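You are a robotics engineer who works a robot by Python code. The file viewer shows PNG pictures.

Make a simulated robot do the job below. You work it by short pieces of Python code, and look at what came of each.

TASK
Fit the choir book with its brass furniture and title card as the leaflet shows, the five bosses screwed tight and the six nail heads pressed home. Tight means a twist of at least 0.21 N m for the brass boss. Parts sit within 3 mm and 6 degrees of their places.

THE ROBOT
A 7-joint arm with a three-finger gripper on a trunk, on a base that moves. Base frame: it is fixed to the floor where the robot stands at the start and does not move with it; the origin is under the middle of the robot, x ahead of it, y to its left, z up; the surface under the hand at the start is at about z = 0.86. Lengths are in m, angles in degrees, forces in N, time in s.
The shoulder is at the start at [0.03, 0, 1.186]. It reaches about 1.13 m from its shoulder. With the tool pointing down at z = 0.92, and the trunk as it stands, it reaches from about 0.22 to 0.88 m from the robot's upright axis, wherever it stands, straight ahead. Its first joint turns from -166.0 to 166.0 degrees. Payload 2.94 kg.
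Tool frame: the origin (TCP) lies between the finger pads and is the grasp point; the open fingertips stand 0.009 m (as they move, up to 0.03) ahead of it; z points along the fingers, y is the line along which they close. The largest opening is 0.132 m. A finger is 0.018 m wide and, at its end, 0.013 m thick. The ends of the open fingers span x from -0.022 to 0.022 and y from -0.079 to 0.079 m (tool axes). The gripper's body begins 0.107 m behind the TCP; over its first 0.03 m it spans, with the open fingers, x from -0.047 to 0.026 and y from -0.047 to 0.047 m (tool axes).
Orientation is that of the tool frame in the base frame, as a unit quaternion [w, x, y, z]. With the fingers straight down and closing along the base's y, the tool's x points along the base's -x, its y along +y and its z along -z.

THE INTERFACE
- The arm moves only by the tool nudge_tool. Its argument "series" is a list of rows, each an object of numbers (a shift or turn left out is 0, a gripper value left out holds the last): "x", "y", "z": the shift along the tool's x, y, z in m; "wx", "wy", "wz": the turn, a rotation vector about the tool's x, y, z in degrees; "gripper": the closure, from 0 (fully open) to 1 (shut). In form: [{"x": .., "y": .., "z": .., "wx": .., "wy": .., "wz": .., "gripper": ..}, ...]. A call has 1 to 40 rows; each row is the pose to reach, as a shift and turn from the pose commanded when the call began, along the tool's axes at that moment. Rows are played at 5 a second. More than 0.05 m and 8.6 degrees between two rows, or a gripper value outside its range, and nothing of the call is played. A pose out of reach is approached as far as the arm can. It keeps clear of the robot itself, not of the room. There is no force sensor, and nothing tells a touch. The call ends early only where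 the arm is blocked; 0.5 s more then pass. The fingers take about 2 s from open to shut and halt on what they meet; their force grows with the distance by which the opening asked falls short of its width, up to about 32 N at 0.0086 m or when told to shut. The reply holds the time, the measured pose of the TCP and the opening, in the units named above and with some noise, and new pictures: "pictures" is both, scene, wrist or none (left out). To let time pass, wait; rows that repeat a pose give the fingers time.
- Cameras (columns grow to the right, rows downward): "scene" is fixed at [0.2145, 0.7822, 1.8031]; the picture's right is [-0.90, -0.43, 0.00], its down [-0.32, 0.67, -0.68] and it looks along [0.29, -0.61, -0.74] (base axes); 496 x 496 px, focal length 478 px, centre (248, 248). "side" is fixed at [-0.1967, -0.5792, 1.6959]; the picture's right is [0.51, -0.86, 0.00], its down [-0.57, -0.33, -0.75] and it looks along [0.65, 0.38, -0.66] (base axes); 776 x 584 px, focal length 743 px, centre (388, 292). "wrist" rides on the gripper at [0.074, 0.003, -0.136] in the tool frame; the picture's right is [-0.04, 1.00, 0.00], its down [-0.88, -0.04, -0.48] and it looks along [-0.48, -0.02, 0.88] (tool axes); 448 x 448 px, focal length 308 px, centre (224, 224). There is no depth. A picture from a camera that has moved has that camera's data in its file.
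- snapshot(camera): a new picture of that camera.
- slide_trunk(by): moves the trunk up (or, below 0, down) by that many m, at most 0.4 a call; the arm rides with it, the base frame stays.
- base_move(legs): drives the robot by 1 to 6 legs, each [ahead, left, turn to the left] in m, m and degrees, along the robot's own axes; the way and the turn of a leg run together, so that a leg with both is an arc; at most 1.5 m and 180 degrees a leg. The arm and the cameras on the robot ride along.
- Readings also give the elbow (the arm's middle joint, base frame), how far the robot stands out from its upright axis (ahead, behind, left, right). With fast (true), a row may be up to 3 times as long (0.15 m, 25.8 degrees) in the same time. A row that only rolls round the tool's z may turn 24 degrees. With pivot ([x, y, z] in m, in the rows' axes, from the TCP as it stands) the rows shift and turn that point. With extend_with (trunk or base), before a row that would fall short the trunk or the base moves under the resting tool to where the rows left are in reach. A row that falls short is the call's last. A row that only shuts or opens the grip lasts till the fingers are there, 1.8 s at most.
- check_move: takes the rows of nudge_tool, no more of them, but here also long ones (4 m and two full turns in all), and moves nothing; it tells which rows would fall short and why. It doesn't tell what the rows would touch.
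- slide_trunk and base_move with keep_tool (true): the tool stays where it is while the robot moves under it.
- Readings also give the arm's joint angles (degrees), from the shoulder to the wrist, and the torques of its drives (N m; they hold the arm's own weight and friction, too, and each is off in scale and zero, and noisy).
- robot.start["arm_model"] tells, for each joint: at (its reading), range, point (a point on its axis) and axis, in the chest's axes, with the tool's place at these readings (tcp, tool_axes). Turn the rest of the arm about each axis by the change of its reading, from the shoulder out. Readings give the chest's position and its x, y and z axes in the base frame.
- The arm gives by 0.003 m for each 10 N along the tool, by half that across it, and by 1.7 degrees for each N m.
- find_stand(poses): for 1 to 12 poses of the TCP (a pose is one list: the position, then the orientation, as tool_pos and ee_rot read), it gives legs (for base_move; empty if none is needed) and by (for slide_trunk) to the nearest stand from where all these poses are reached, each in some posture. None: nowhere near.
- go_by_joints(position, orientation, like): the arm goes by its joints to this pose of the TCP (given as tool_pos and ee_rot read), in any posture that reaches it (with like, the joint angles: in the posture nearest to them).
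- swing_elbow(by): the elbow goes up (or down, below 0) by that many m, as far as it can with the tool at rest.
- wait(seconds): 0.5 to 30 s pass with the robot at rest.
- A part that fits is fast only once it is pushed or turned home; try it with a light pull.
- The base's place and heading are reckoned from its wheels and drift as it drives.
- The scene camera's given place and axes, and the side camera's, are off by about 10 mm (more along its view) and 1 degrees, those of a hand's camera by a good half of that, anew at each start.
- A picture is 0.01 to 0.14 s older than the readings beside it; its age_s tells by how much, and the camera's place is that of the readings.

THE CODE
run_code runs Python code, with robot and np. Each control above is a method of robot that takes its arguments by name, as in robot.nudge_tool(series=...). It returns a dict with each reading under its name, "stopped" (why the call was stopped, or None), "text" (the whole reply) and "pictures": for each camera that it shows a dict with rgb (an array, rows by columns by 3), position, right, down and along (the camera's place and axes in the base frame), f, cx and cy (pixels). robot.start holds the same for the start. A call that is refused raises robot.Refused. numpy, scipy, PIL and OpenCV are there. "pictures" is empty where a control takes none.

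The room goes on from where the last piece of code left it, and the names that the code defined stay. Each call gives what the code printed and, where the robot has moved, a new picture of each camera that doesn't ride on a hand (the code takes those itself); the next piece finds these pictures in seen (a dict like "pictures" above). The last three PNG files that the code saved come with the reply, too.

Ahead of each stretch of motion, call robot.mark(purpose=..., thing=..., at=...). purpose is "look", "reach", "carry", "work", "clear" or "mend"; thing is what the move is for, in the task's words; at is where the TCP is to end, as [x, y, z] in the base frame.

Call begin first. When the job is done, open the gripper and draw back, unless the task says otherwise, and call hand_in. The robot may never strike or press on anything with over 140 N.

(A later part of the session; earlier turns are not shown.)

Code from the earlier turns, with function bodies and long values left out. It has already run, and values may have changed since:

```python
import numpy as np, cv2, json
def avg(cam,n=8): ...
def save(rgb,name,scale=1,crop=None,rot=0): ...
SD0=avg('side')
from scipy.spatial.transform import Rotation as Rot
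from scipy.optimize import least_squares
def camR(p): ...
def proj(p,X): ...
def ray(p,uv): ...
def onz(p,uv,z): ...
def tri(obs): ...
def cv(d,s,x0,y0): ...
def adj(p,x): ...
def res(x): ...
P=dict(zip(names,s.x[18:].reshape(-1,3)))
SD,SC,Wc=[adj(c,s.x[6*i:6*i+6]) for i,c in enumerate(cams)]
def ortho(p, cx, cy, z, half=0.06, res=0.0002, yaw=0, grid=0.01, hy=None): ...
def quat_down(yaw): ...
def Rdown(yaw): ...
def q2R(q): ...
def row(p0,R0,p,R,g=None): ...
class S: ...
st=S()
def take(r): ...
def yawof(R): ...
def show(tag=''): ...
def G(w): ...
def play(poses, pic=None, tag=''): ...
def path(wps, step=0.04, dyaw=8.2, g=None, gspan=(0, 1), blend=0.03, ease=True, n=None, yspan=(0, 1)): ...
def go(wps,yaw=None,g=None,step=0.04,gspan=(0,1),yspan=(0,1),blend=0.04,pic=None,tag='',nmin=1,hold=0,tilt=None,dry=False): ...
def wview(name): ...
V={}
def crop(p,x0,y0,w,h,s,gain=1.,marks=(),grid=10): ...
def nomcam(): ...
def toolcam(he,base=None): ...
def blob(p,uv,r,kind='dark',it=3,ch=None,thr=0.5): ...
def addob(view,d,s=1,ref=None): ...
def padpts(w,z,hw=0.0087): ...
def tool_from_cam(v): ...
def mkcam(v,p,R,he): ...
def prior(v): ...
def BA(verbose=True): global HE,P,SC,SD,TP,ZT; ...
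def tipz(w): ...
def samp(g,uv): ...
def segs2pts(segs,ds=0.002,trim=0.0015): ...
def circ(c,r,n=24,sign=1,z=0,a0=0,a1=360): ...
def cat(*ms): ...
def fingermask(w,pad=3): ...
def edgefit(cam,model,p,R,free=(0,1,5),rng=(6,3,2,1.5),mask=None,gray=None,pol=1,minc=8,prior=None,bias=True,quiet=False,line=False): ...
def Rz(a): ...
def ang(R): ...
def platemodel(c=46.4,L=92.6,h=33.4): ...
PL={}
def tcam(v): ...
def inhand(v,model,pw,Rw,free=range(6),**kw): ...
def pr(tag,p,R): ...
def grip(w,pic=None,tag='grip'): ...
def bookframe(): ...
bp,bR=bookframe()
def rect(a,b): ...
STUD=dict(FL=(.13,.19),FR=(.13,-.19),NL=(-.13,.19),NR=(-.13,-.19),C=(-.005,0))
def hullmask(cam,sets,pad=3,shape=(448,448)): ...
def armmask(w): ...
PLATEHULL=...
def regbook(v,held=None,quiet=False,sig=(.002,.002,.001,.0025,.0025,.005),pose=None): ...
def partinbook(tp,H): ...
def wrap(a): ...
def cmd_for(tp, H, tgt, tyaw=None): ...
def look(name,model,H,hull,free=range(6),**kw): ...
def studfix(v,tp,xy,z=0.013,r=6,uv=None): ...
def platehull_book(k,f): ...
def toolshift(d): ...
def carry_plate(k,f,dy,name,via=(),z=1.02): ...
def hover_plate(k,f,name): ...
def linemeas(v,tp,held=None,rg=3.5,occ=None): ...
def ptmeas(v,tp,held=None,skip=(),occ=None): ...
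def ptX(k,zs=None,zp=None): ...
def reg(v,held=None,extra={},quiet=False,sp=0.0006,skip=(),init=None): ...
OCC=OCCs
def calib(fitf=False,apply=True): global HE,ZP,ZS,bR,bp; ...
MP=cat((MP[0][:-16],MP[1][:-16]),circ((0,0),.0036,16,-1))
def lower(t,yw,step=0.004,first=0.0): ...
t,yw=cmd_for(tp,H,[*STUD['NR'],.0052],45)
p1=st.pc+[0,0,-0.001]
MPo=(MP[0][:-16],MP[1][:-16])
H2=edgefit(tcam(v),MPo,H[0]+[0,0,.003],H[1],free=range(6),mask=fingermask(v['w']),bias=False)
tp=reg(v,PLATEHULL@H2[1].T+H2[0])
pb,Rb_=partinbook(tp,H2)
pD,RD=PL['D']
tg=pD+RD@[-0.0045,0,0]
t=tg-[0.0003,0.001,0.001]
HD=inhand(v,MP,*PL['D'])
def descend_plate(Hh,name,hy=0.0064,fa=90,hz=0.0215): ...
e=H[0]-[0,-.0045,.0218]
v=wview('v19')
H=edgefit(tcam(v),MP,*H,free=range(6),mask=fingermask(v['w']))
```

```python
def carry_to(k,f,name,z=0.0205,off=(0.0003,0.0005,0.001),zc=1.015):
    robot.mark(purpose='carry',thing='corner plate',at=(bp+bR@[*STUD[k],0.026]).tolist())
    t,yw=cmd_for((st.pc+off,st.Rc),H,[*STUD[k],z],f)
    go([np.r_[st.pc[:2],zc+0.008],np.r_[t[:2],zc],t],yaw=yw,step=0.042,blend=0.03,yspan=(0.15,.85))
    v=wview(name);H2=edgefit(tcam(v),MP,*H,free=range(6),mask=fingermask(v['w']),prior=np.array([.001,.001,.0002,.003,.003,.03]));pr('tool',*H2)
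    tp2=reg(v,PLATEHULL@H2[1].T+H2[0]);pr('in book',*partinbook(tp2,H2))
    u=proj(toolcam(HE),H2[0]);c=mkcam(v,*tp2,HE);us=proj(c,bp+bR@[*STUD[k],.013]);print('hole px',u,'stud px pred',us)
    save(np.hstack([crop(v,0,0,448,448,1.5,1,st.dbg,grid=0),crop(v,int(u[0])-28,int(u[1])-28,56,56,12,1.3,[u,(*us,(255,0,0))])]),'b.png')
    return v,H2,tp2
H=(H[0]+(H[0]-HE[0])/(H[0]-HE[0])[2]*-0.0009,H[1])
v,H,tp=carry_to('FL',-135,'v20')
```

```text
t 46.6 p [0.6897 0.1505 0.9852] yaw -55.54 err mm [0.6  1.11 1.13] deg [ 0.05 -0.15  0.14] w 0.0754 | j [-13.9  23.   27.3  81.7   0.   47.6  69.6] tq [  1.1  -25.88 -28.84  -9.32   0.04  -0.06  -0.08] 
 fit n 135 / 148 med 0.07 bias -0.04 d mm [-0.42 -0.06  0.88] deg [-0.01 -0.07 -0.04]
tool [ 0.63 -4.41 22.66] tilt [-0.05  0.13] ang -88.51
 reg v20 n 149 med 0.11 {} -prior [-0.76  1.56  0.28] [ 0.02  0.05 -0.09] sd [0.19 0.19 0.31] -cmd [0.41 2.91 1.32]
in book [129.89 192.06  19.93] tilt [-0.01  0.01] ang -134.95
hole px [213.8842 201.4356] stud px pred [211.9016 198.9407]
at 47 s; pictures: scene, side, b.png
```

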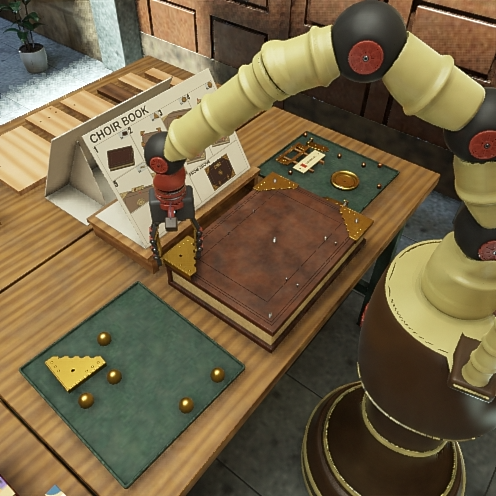

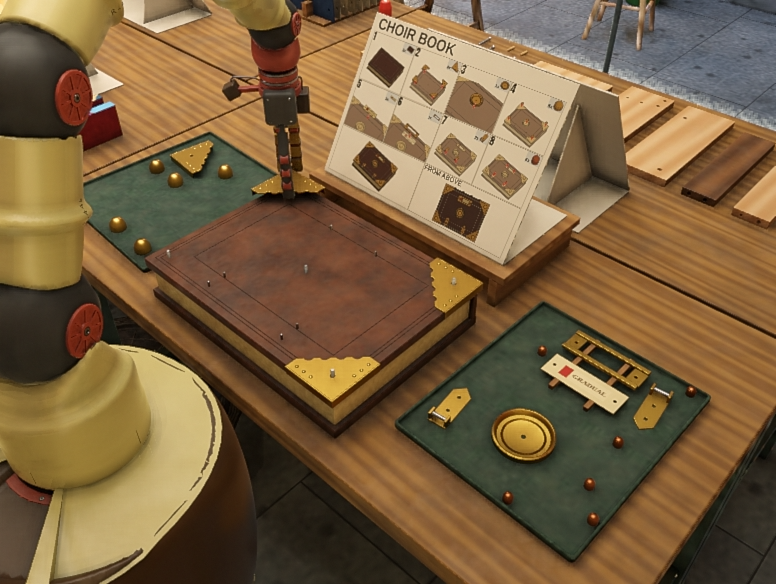

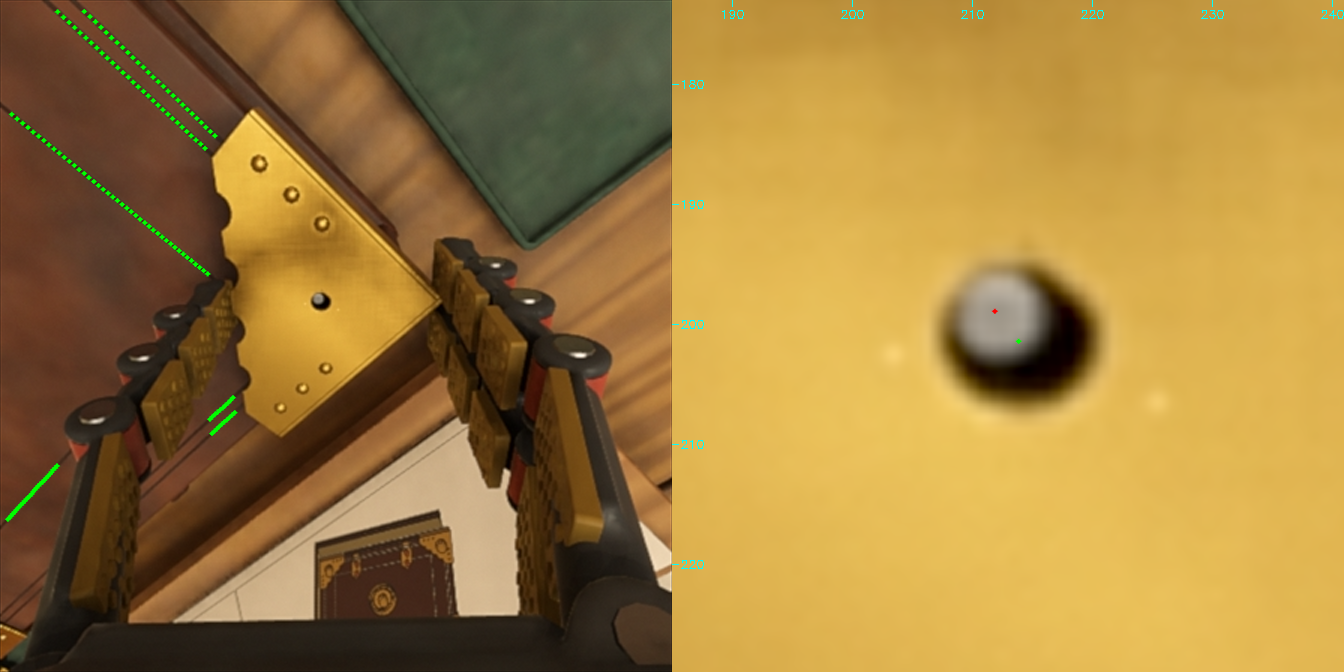

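```python
def deep(H,dz): return (H[0]+(H[0]-HE[0])/(H[0]-HE[0])[2]*dz,H[1])
H=deep(H,-0.0007)
def step_plate(k,f,z,name,gain=1.):
    t,yw=cmd_for(tp,H,[*STUD[k],z],f);t[:2]=st.pc[:2]+gain*(t[:2]-st.pc[:2]);print('d',(t-st.pc)*1000,yw-st.yaw)
    go([t],yaw=yw,step=0.004)
    v=wview(name);tp2=reg(v,PLATEHULL@H[1].T+H[0]);pr('in book',*partinbook(tp2,H))
    u=proj(toolcam(HE),H[0]);c=mkcam(v,*tp2,HE);us=proj(c,bp+bR@[*STUD[k],.013]);print('hole px',u,'stud px pred',us)
    save(np.hstack([crop(v,0,0,448,448,1.5,1,st.dbg,grid=0),crop(v,int(u[0])-28,int(u[1])-28,56,56,12,1.3,[u,(*us,(255,0,0))])]),'b.png')
    return v,tp2
v,tp=step_plate('FL',-135,0.0172,'v21',0.8)
```

```text
d [-0.1476 -1.8592 -3.4315] -0.050469094903377254
 t 47.9 p [0.6887 0.1494 0.9823] yaw -55.54 err mm [-0.26  1.87  1.67] deg [ 0.05 -0.15  0.19] w 0.0754 | j [-13.7  22.9  27.5  81.9   0.   47.2  69.3] tq [  1.72 -25.14 -28.4   -9.22  -0.05  -0.1   -0.09] 
 reg v21 n 147 med 0.10 {} -prior [-0.69  0.34  0.17] [ 0.    0.03 -0.04] sd [0.18 0.18 0.3 ] -cmd [-0.22  2.72  2.65]
in book [129.38 190.13  18.53] tilt [-0.05  0.01] ang -134.90
hole px [213.8842 201.4356] stud px pred [214.7595 198.284 ]
at 48 s; pictures: scene, side, b.png
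```

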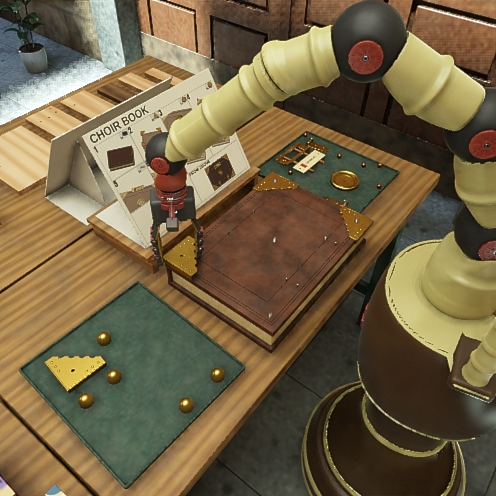

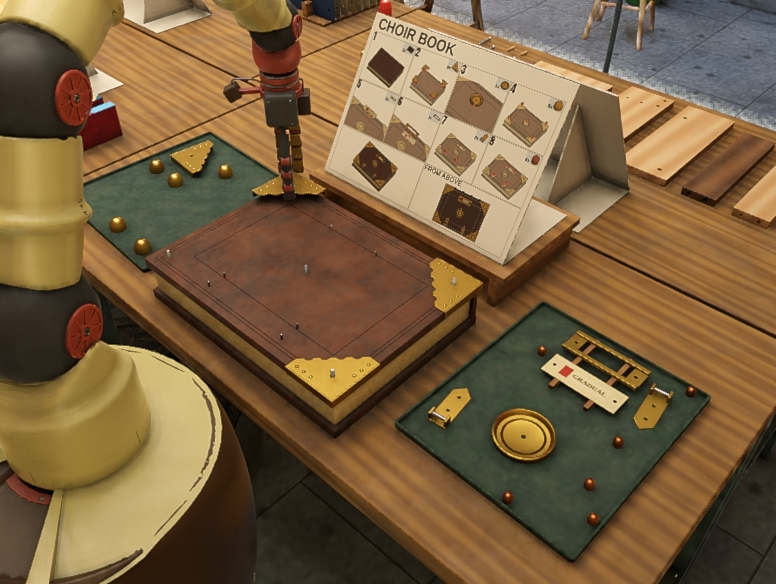

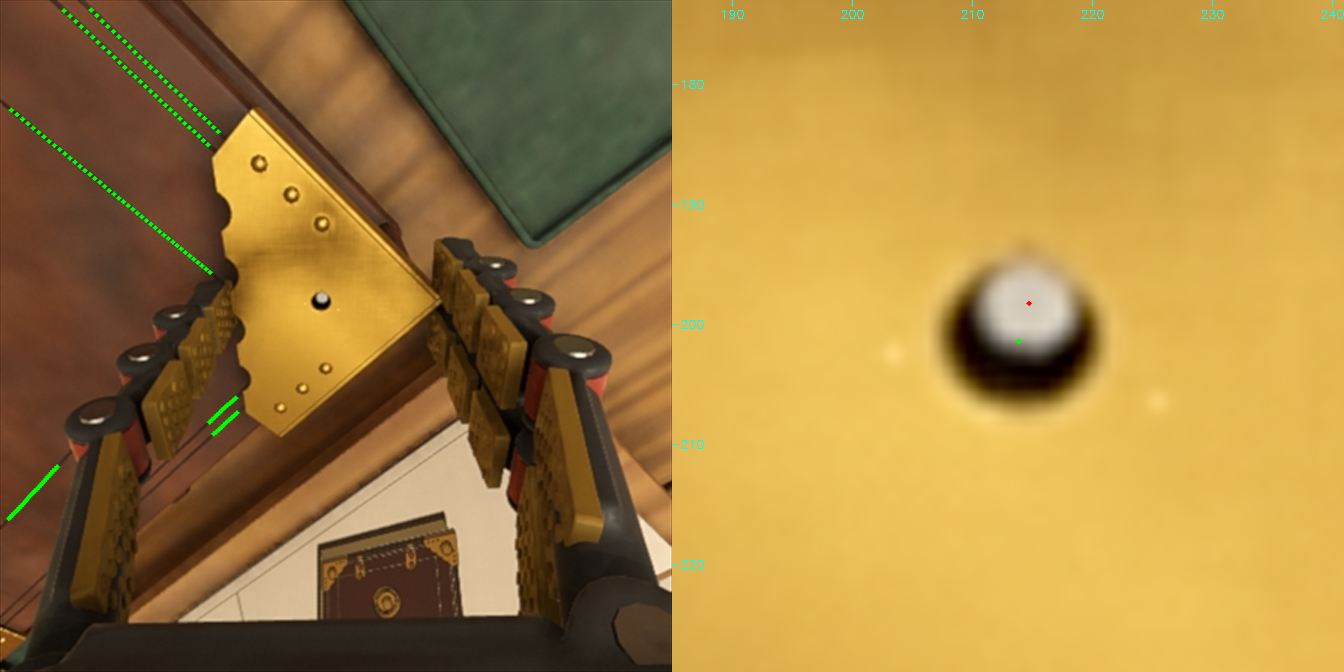

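```python
t,yw=cmd_for(tp,H,[*STUD['FL'],.0062],-135);print((t-st.pc)*1000)
go([t],yaw=yw,step=0.004)
v=wview('v22');save(crop(v,100,50,260,260,4,1.2),'a.png')
tp=reg(v,PLATEHULL@H[1].T+H[0]);pr('book',*partinbook(tp,H))
```

```text
[  0.5694  -0.2672 -12.3313]
 t 48.9 p [0.6889 0.1494 0.9722] yaw -55.69 err mm [-0.63  2.14  3.9 ] deg [0.   0.   0.14] w 0.0754 | j [-13.6  23.8  27.9  81.6   0.   46.5  69.3] tq [  2.66 -22.56 -25.67  -8.11  -0.34   0.    -0.06] 
 reg v22 n 130 med 0.10 {'pTL': [-0.2, 0.4]} -prior [-0.49  0.18  0.18] [-0.04  0.01 -0.03] sd [0.16 0.17 0.27] -cmd [-0.4   2.72  4.44]
book [129.77 189.93   8.01] tilt [0.1  0.09] ang -134.96
at 49 s; pictures: scene, side, a.png
```

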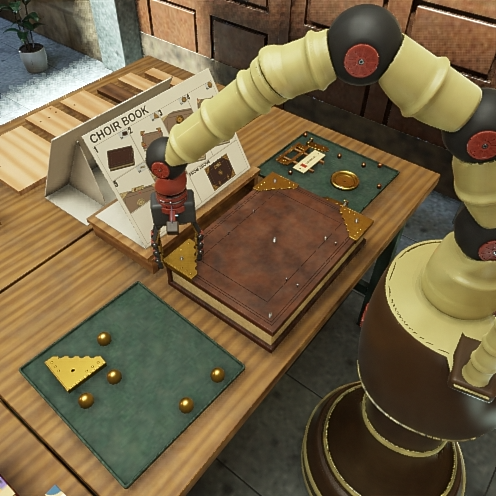

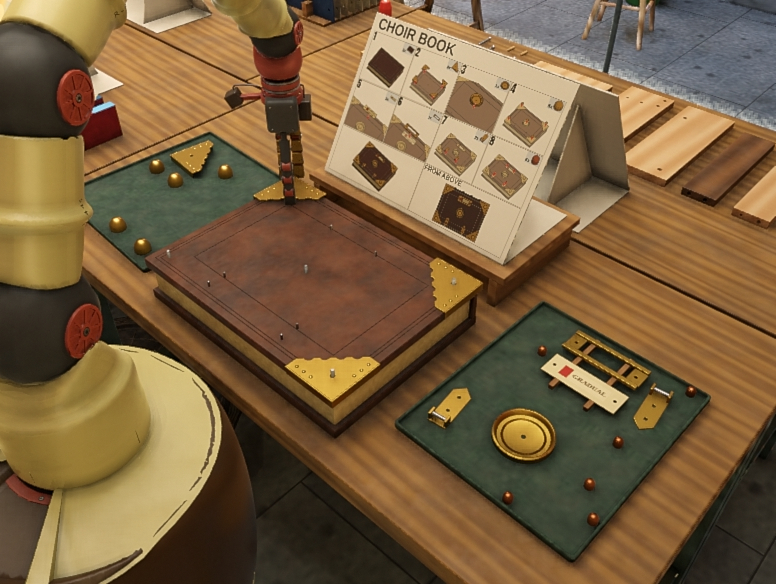

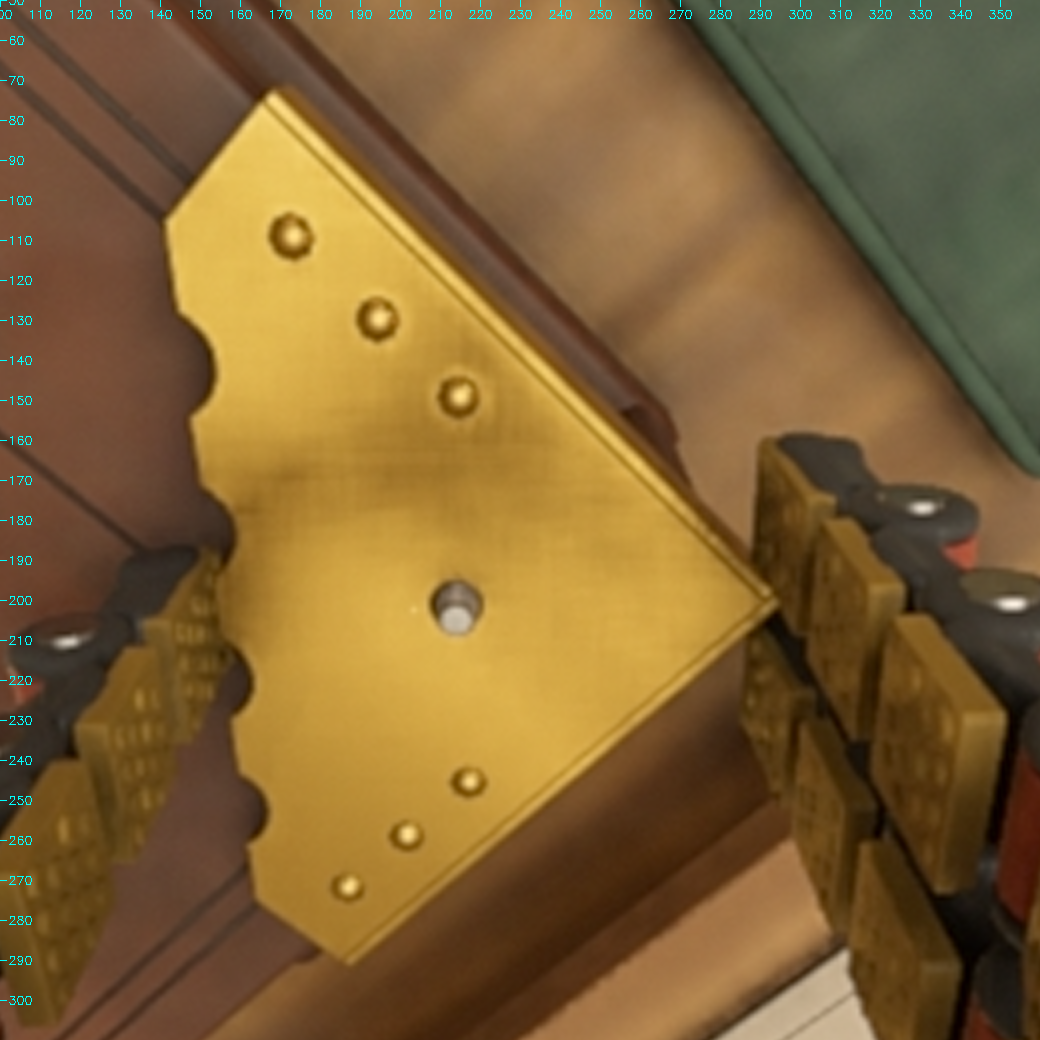

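```python
def release_plate(name,w=0.098):
    robot.mark(purpose='clear',thing='corner plate',at=st.p.tolist())
    grip(w)
    v=wview(name);save(crop(v,100,50,260,260,3,1.2),'a.png')
    H2=edgefit(tcam(v),MPo,H[0]+[0,0,.003],H[1],free=range(6),mask=fingermask(v['w']),bias=False)
    tp=reg(v,PLATEHULL@H2[1].T+H2[0]);pb,Rb_=partinbook(tp,H2);pr('book',pb,Rb_);return pb
pb=release_plate('v23')
```

```text
grip t 49.9 p [0.6885 0.1475 0.9689] yaw -55.69 err mm [-1.03  0.24  0.6 ] deg [-0.15  0.21  0.14] w 0.098 | j [-13.6  23.9  28.   81.6  -0.1  46.3  69.4] tq [  0.58 -24.9  -27.93  -8.9   -0.01  -0.1   -0.02] 
 fit n 132 / 132 med 0.08 bias 0.00 d mm [ 0.08  1.3  -0.74] deg [-0.67 -0.3  -0.16]
 reg v23 n 143 med 0.10 {} -prior [-0.7   0.75  0.21] [ 0.    0.03 -0.06] sd [0.14 0.16 0.27] -cmd [-0.6   1.39  1.14]
book [130.63 189.53   2.45] tilt [-0.46 -0.05] ang -134.87
at 50 s; pictures: scene, side, a.png
```

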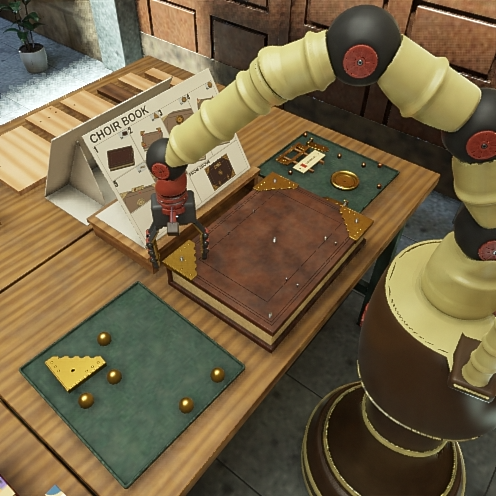

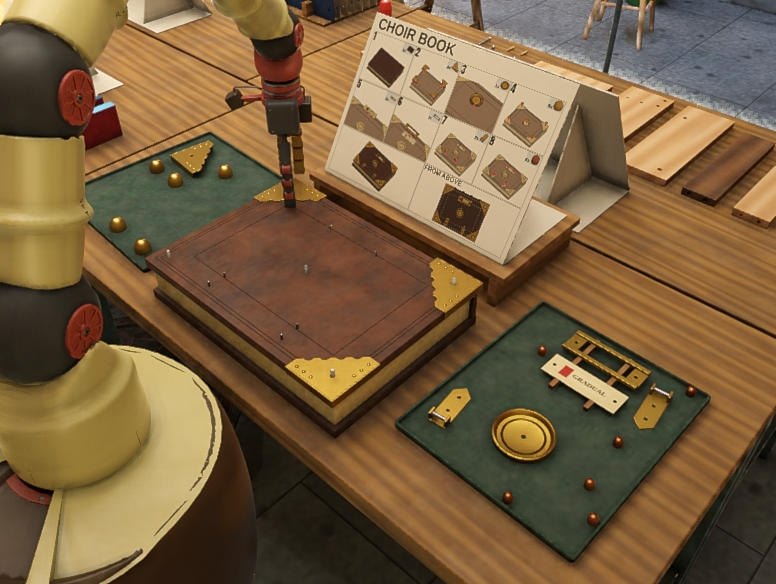

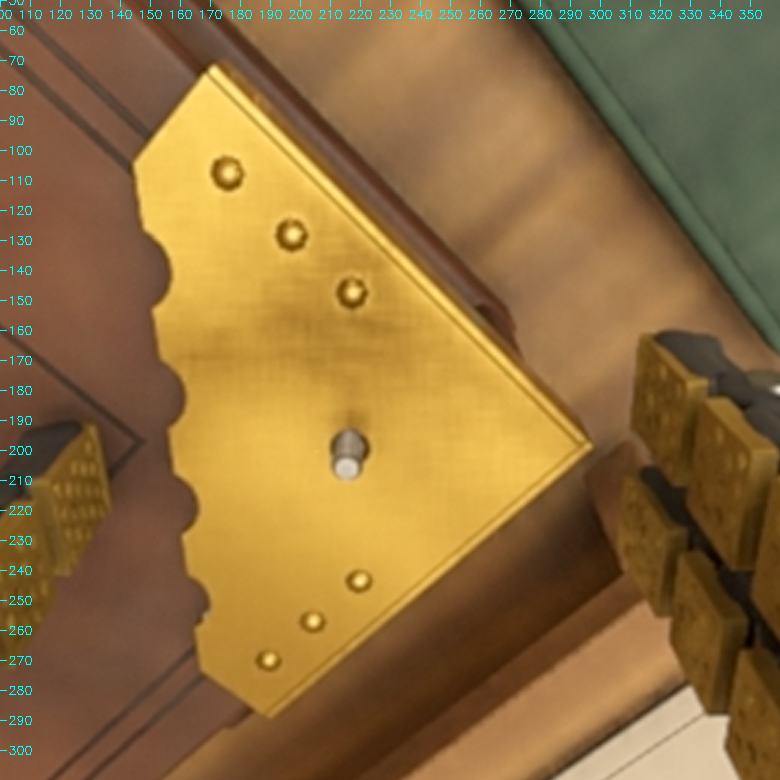

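```python
OCC.append(platehull_book('FL',-135))
def wcam(k): return mkcam(V[k],*prior(V[k]),HE)
save(np.hstack([crop(V['v17'],120,275,140,125,5,1.6),crop(V['v5'],105,220,80,140,4.47,1.6)[:625]]),'a.png')
save(np.hstack([crop(SD0,100,208,60,55,10,1.5),crop(V['v4'],155,305,70,110,5,1.6)]),'b.png')
```

```text
at 50 s; pictures: a.png, b.png
```

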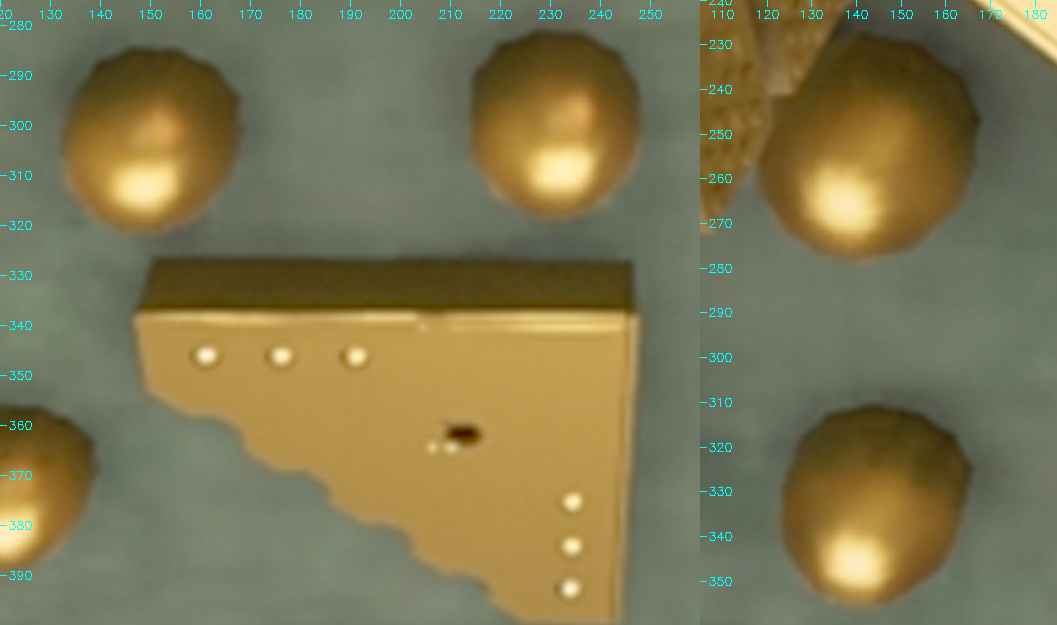

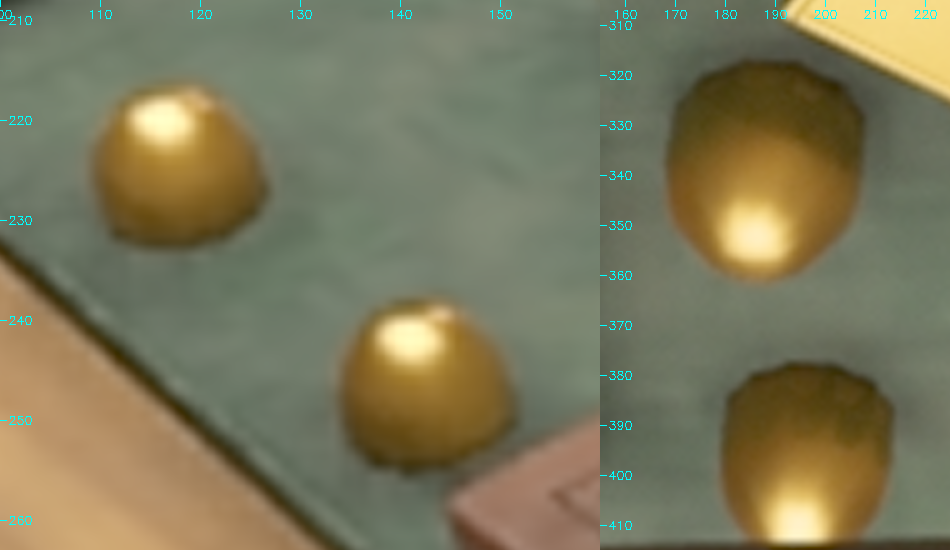

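```python
def dome(R,Ht,hc=0.,n=36,m=10):
    a=np.linspace(0,2*np.pi,n,endpoint=False);t=np.linspace(0,np.pi/2,m)
    prof=[(R,0)]+[(R*np.cos(x),hc+(Ht-hc)*np.sin(x)) for x in t]
    return np.array([[r*np.cos(b),r*np.sin(b),z] for r,z in prof for b in a])
DIRS=np.stack([np.cos(np.radians(np.arange(0,360,10))),np.sin(np.radians(np.arange(0,360,10)))],1)
def chroma(a): a=np.asarray(a).astype(np.float32);return (a[...,0]-a[...,1]+0.5*(a[...,1]-a[...,2]))/(a[...,1]+25)
def silmeas(cam,Xw,rg=4,mask=None,g=None,minc=0.04):
    g=np.ascontiguousarray(chroma(cam['rgb']) if g is None else g,np.float32)
    u=proj(cam,Xw);d=u@DIRS.T;u0=u[d.argmax(0)];s=np.arange(-rg,rg+.01,.1);T=np.stack([DIRS[:,1],-DIRS[:,0]],1)
    def pr(o): return sum(samp(g,u0[:,None]+DIRS[:,None]*(s+o)[None,:,None]+T[:,None]*k) for k in(-1,0,1))/3
    gr=pr(-.8)-pr(.8);i=gr.argmax(1);ok=(gr.max(1)>minc)&(i>0)&(i<len(s)-1);H_,W_=g.shape
    ok&=(u0[:,0]>2)&(u0[:,0]<W_-2)&(u0[:,1]>2)&(u0[:,1]<H_-2)
    if mask is not None: ok&=~mask[np.clip(u0[:,1].astype(int),0,H_-1),np.clip(u0[:,0].astype(int),0,W_-1)]
    e=u0+DIRS*s[i][:,None]
    return ok,(e*DIRS).sum(1),e
def support(cam,Xw): return (proj(cam,Xw)@DIRS.T).max(0)
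def fitdomes(items,pos,shape,fitshape=True,rngs=(6,3,2),sig_shape=None):
    # items: (name,cam,mask); pos: dict name->xy ; shape=[R,H,hc,z0]
    nm=sorted(set(i[0] for i in items));x=np.r_[np.ravel([pos[k][:2] for k in nm]),shape];n=2*len(nm)
    def mod(x,k): i=nm.index(k);return dome(*x[n:n+3])+[x[2*i],x[2*i+1],x[n+3]]
    for rg in rngs:
        ms=[silmeas(c,mod(x,k),rg,m) for k,c,m in items]
        def res(y):
            z=y if fitshape else np.r_[y,x[n:]]
            return np.concatenate([(support(c,mod(z,k))-h)[ok] for (k,c,m),(ok,h,e) in zip(items,ms)])/0.4
        so=least_squares(res,x if fitshape else x[:n],loss='soft_l1',x_scale=1e-3,diff_step=1e-5);x=so.x if fitshape else np.r_[so.x,x[n:]]
    st.dbg=[(*q,(0,255,0)) for q in ms[-1][2][ms[-1][0]]]
    print(' domes n',len(so.fun),'med %.2f'%(np.median(np.abs(so.fun))*.4),'shape',x[n:])
    return {k:x[2*i:2*i+2] for i,k in enumerate(nm)},x[n:]
BP={k:P[k][:2].copy() for k in('B1','B2','B3','B4','B5')};print(BP)
it=[]
for vk,ks in dict(v3='B2 B3 B5',v4='B2',v5='B3 B2',v11='B1',v12='B1',v17='B1 B2 B3 B4',v18='B2 B3').items():
    for k in ks.split(): it.append((k,wcam(vk),armmask(V[vk]['w'])))
for k in BP: it+=[(k,SD,None),(k,SC,None)]
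BP,BS=fitdomes(it,BP,[.015,.025,.002,.8645]);print(BP)
# skirt foot gives the tray's height
c17=wcam('v17');ct=onz(c17,(247.3,337.3),0.8783);d=ray(c17,(246.6,327.2));tt=np.linalg.lstsq(d[:2,None],ct[:2]-c17['position'][:2],rcond=None)[0];print('tray z',(c17['position']+d*tt)[2],ct)
PL['C']=edgefit(c17,MP,np.r_[PL['C'][0][:2],0.8783],PL['C'][1],mask=armmask(.098));pC,RC=PL['C']
for k in BP: print(k,'in plate C frame',np.round((np.r_[BP[k],0.8783]-pC)@RC*1000,1))
```

```text
{'B1': array([0.7591, 0.3754]), 'B2': array([0.6824, 0.4418]), 'B3': array([0.7014, 0.5105]), 'B4': array([0.5132, 0.4288]), 'B5': array([0.4888, 0.3409])}
 domes n 751 med 0.31 shape [0.0145 0.0235 0.0065 0.8635]
{'B1': array([0.7584, 0.3747]), 'B2': array([0.682 , 0.4408]), 'B3': array([0.7011, 0.5099]), 'B4': array([0.5134, 0.4282]), 'B5': array([0.4883, 0.3412])}
tray z 0.8663884606643366 [0.7412 0.5118 0.8783]
 fit n 101 / 148 med 0.13 bias 0.19 d mm [-3.25 -0.15  0.  ] deg [0.   0.   0.38]
B1 in plate C frame [ 84.2 -46.3   0. ]
B2 in plate C frame [ -9.1 -85.3   0. ]
B3 in plate C frame [-62.5 -37.5   0. ]
B4 in plate C frame [ -72.8 -241.9    0. ]
B5 in plate C frame [  -6.  -303.1    0. ]
at 50 s; pictures: none, as the robot has not moved
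```

```python
pC=np.array([0.7645,0.4708,0.878]);tg=pC+RC@[-0.0045,0.002,0];tg[2]=0.9
robot.mark(purpose='reach',thing='corner plate',at=tg.tolist())
t=tg-[0.0003,0.0015,0.001]
go([st.pc+[0,0,0.05],[0.735,0.36,1.015],t+[0,0,0.045]],yaw=ang(RC)+90,step=0.048,blend=0.045,yspan=(0.1,0.95))
v=wview('v24');save(v['rgb'],'b.png',2)
HC=inhand(v,MP,pC,RC);pr('tool',*HC);c=wcam('v24');p_,R_=prior(v);pC=p_+R_@HC[0];RC=R_@HC[1];print(pC)
b,_=fitdomes([('B3',c,armmask(.098))],BP,[.0145,.0235,.0065,pC[2]-0.0135],False);print(b,np.round((np.r_[b['B3'],pC[2]]-pC)@RC*1000,1))
```

```text
t 53.2 p [0.7638 0.4763 0.9465] yaw 26.35 err mm [-0.19  2.08  2.5 ] deg [-0.11 -0.03 -0.07] w 0.098 | j [-34.8  62.1   9.1  38.7   0.1  69.6   8.3] tq [  0.34 -34.93 -31.82 -10.35   0.03  -0.05  -0.1 ] 
 fit n 148 / 148 med 0.05 bias 0.24 d mm [-0.09 -0.4   0.26] deg [-0.12 -0.02  0.32]
tool [ 2.28 -5.18 69.11] tilt [ 0.   -0.17] ang -89.76
[0.7648 0.4705 0.8777]
 domes n 36 med 0.21 shape [0.0145 0.0235 0.0065 0.8642]
{'B3': array([0.7011, 0.5097])} [-63.3 -39.9  -0.1]
at 53 s; pictures: scene, side, b.png
```

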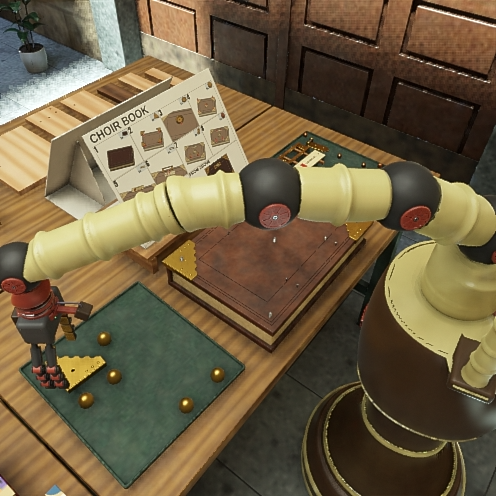

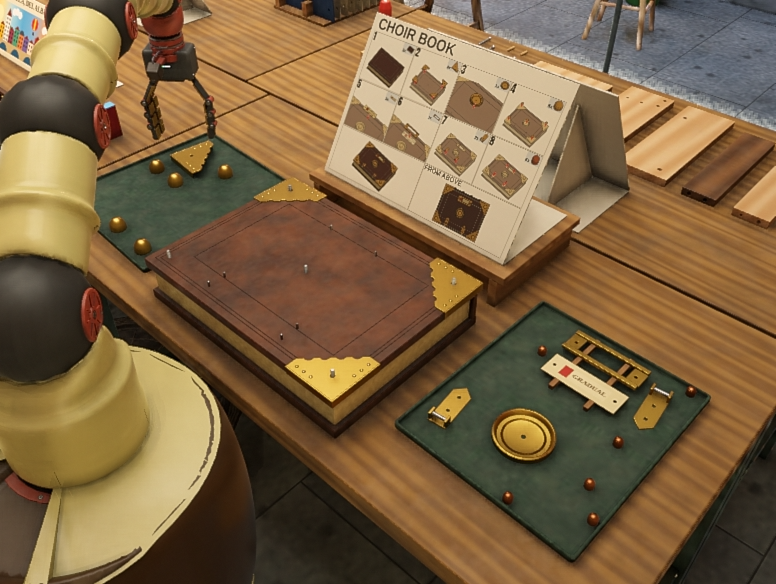

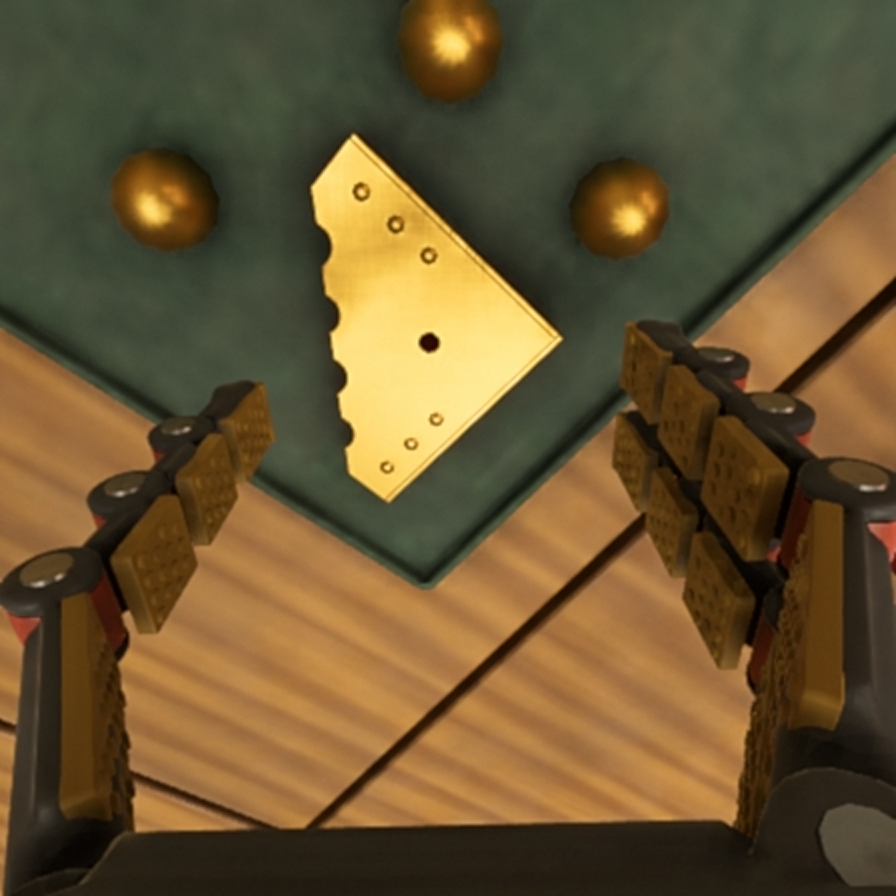

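```python
v,H=descend_plate((HC[0]-[0.0012,0,0],HC[1]),'v25',-0.0045,-90,0.0215)
e=H[0]-[0,-.0045,.0220]
assert np.abs(e[:2]).max()<0.003 and abs(e[2])<0.0015,e
grip(0.069)
v=wview('v26');H=edgefit(tcam(v),MP,*H,free=range(6),mask=fingermask(v['w']));pr('tool',*H)
save(crop(v,100,20,300,300,3,1.3),'a.png')
assert 0.073<st.w<0.078
v,H,tp=carry_to('NL',-45,'v27',z=0.0185,off=(0,0.0018,0.0015))
```

```text
t 54.3 p [0.7657 0.4744 0.8976] yaw 26.35 err mm [2.37 1.27 1.21] deg [-0.14  0.09  0.17] w 0.098 | j [-34.7  64.8  10.3  38.2   0.   66.3   8.3] tq [  1.2  -35.15 -31.82 -10.28   0.08   0.01  -0.1 ] 
 fit n 148 / 148 med 0.09 bias 0.08 d mm [ 2.32  0.5  -1.56] deg [0.2  0.17 0.32]
tool [ 2.32 -4.   19.94] tilt [-0.17  0.2 ] ang -89.68
Traceback (most recent call last):
  File "code37", line 4, in <module>
    assert np.abs(e[:2]).max()<0.003 and abs(e[2])<0.0015,e
           ^^^^^^^^^^^^^^^^^^^^^^^^^^^^^^^^^^^^^^^^^^^^^^
AssertionError: [ 0.0023  0.0005 -0.0021]
at 54 s; pictures: scene, side
```

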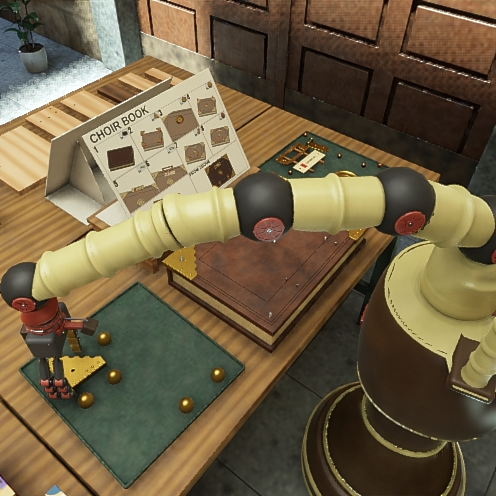

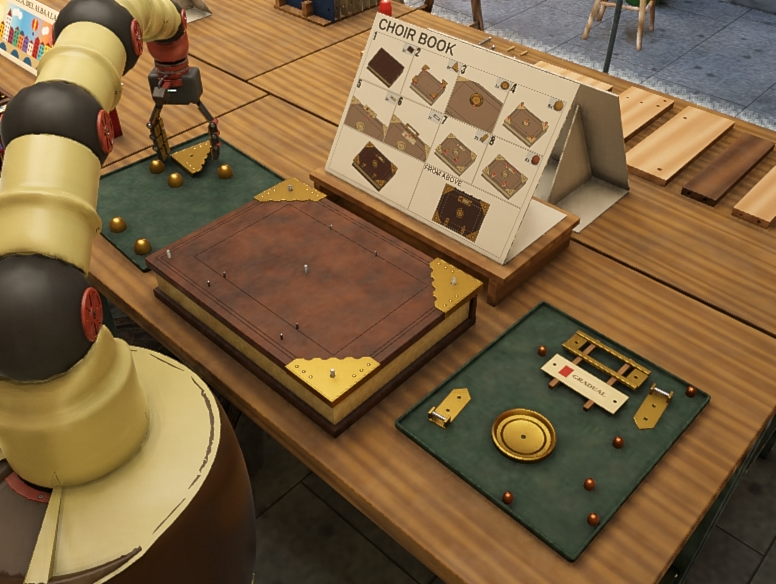

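```python
p1=toolshift([0.0016,0.0003,-0.0022])
play([(p1,st.Rc,G(0.090)),(p1,st.Rc,G(0.069))])
v=wview('v26');H=edgefit(tcam(v),MP,H[0]+[-.0015,0,.002],H[1],free=range(6),mask=fingermask(v['w']));pr('tool',*H)
save(crop(v,100,20,300,300,3,1.3),'a.png')
assert 0.073<st.w<0.078 and H[0][2]<0.024
v,H,tp=carry_to('NL',-45,'v27',z=0.0185,off=(0,0.0018,0.0015))
```

```text
t 55.8 p [0.7636 0.4735 0.8979] yaw 26.49 err mm [ 1.84  0.81 -0.69] deg [-0.05  0.22  0.31] w 0.0752 | j [-34.7  64.5  10.4  38.5   0.1  66.4   8.3] tq [  1.35 -34.21 -32.19 -10.59  -0.05   0.28  -0.1 ] 
 fit n 134 / 148 med 0.08 bias 0.08 d mm [-0.81 -0.45 -0.17] deg [-0.05 -0.1   0.28]
tool [ 0.01 -4.45 21.77] tilt [-0.07  0.15] ang -89.40
 t 59.3 p [0.4287 0.2067 0.9831] yaw 32.99 err mm [0.04 1.5  1.31] deg [ 0.19  0.18 -0.4 ] w 0.0752 | j [-30.4  -4.7  37.4 113.7   0.3  33.4  -3. ] tq [  0.79 -14.23 -22.94  -7.58   0.08   0.04  -0.1 ] 
 fit n 134 / 148 med 0.10 bias -0.11 d mm [-0.04 -0.    0.01] deg [-0.   -0.06 -0.09]
tool [-0.04 -4.45 21.78] tilt [-0.02  0.15] ang -89.49
 reg v27 n 131 med 0.10 {'pLi': [-0.0, -0.0], 'pLo': [-0.0, -0.0]} -prior [ 0.52 -0.18 -0.08] [ 0.01 -0.01  0.05] sd [0.11 0.13 0.21] -cmd [0.31 1.17 1.28]
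in book [-129.62  189.5    18.26] tilt [0.07 0.03] ang -45.20
hole px [213.8287 203.1805] stud px pred [215.1652 199.4651]
at 59 s; pictures: scene, side, a.png, b.png
```

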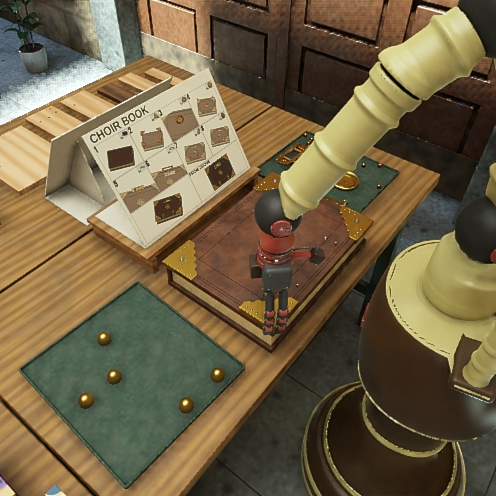

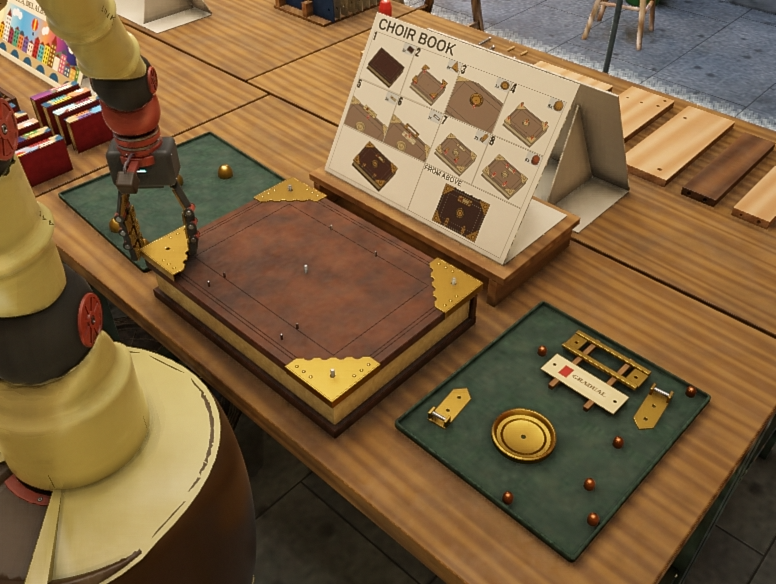

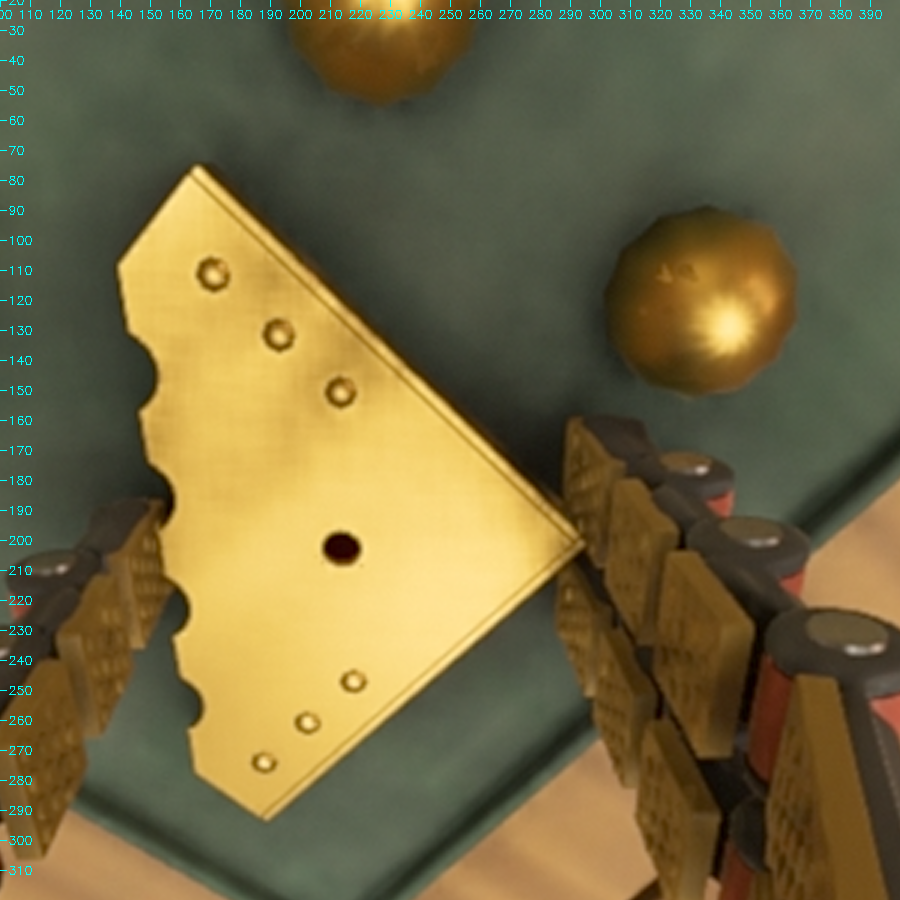

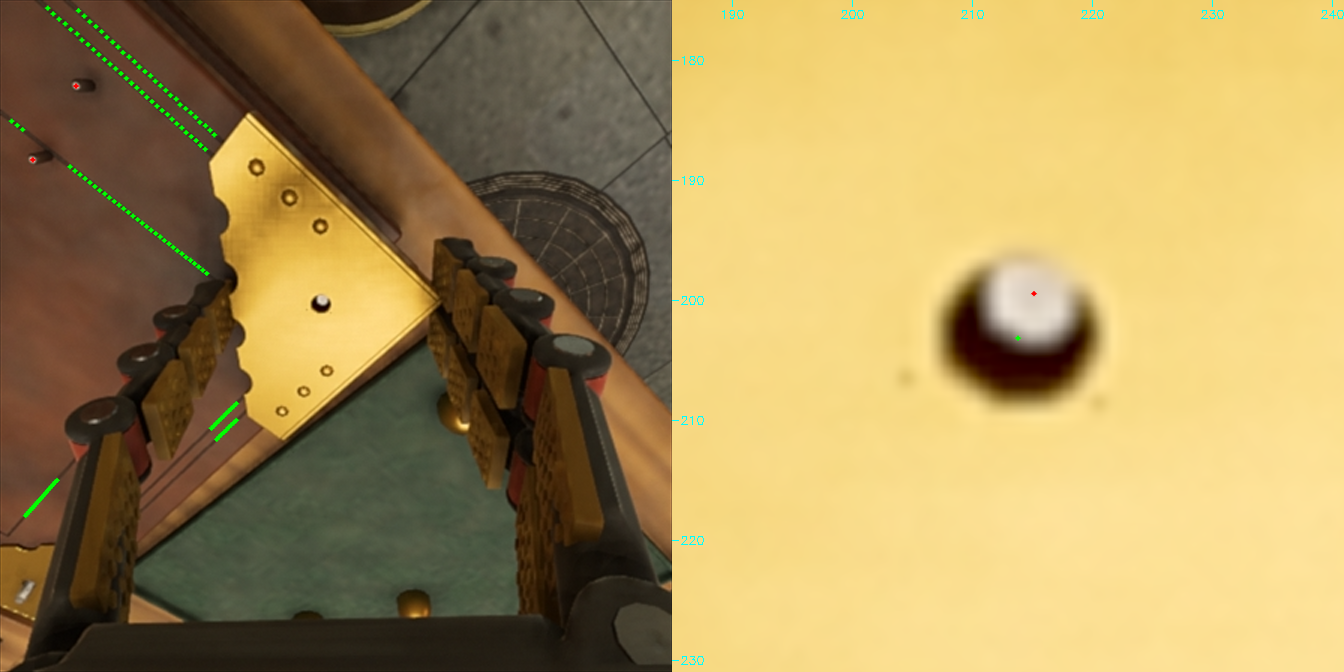

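```python
t,yw=cmd_for(tp,H,[*STUD['NL'],.0052],-45);print((t-st.pc)*1000)
go([t],yaw=yw,step=0.004)
v=wview('v28');save(crop(v,100,50,260,260,3,1.2),'b.png')
tp=reg(v,PLATEHULL@H[1].T+H[0]);pb,Rb_=partinbook(tp,H);pr('book',pb,Rb_)
assert pb[2]<0.009
pb=release_plate('v29')
```

```text
[ -0.2873   0.5682 -13.0578]
 t 60.5 p [0.4288 0.2073 0.9729] yaw 33.61 err mm [0.43 1.53 4.17] deg [0.   0.   0.02] w 0.0752 | j [-30.6  -3.6  38.2 113.3  -0.1  32.   -2.9] tq [  2.12 -13.32 -19.9   -6.2   -0.14   0.23   0.  ] 
 reg v28 n 129 med 0.11 {'pLi': [-0.1, 0.0], 'pLo': [-0.0, 0.1]} -prior [-0.39 -0.55 -0.28] [ 0.01  0.01 -0.05] sd [0.1  0.12 0.2 ] -cmd [0.11 1.05 4.2 ]
book [-130.08  189.78    8.15] tilt [-0.16  0.23] ang -44.71
grip t 62.0 p [0.4276 0.2073 0.9694] yaw 33.61 err mm [-0.77  1.53  0.67] deg [-0.11 -0.03  0.02] w 0.0979 | j [-30.7  -3.4  38.3 113.3  -0.3  31.7  -2.8] tq [  0.15 -14.56 -22.34  -6.82   0.08   0.24  -0.05] 
 fit n 132 / 132 med 0.09 bias 0.00 d mm [-0.31  0.69 -0.1 ] deg [-0.81 -0.51 -0.28]
 reg v29 n 136 med 0.11 {'pLo': [0.0, -0.1]} -prior [0.22 0.14 0.18] [ 0.02 -0.01 -0.03] sd [0.11 0.12 0.21] -cmd [0.21 0.59 1.5 ]
book [-130.12  190.04    2.54] tilt [ 0.   -0.67] ang -44.36
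at 62 s; pictures: scene, side, b.png, a.png
```

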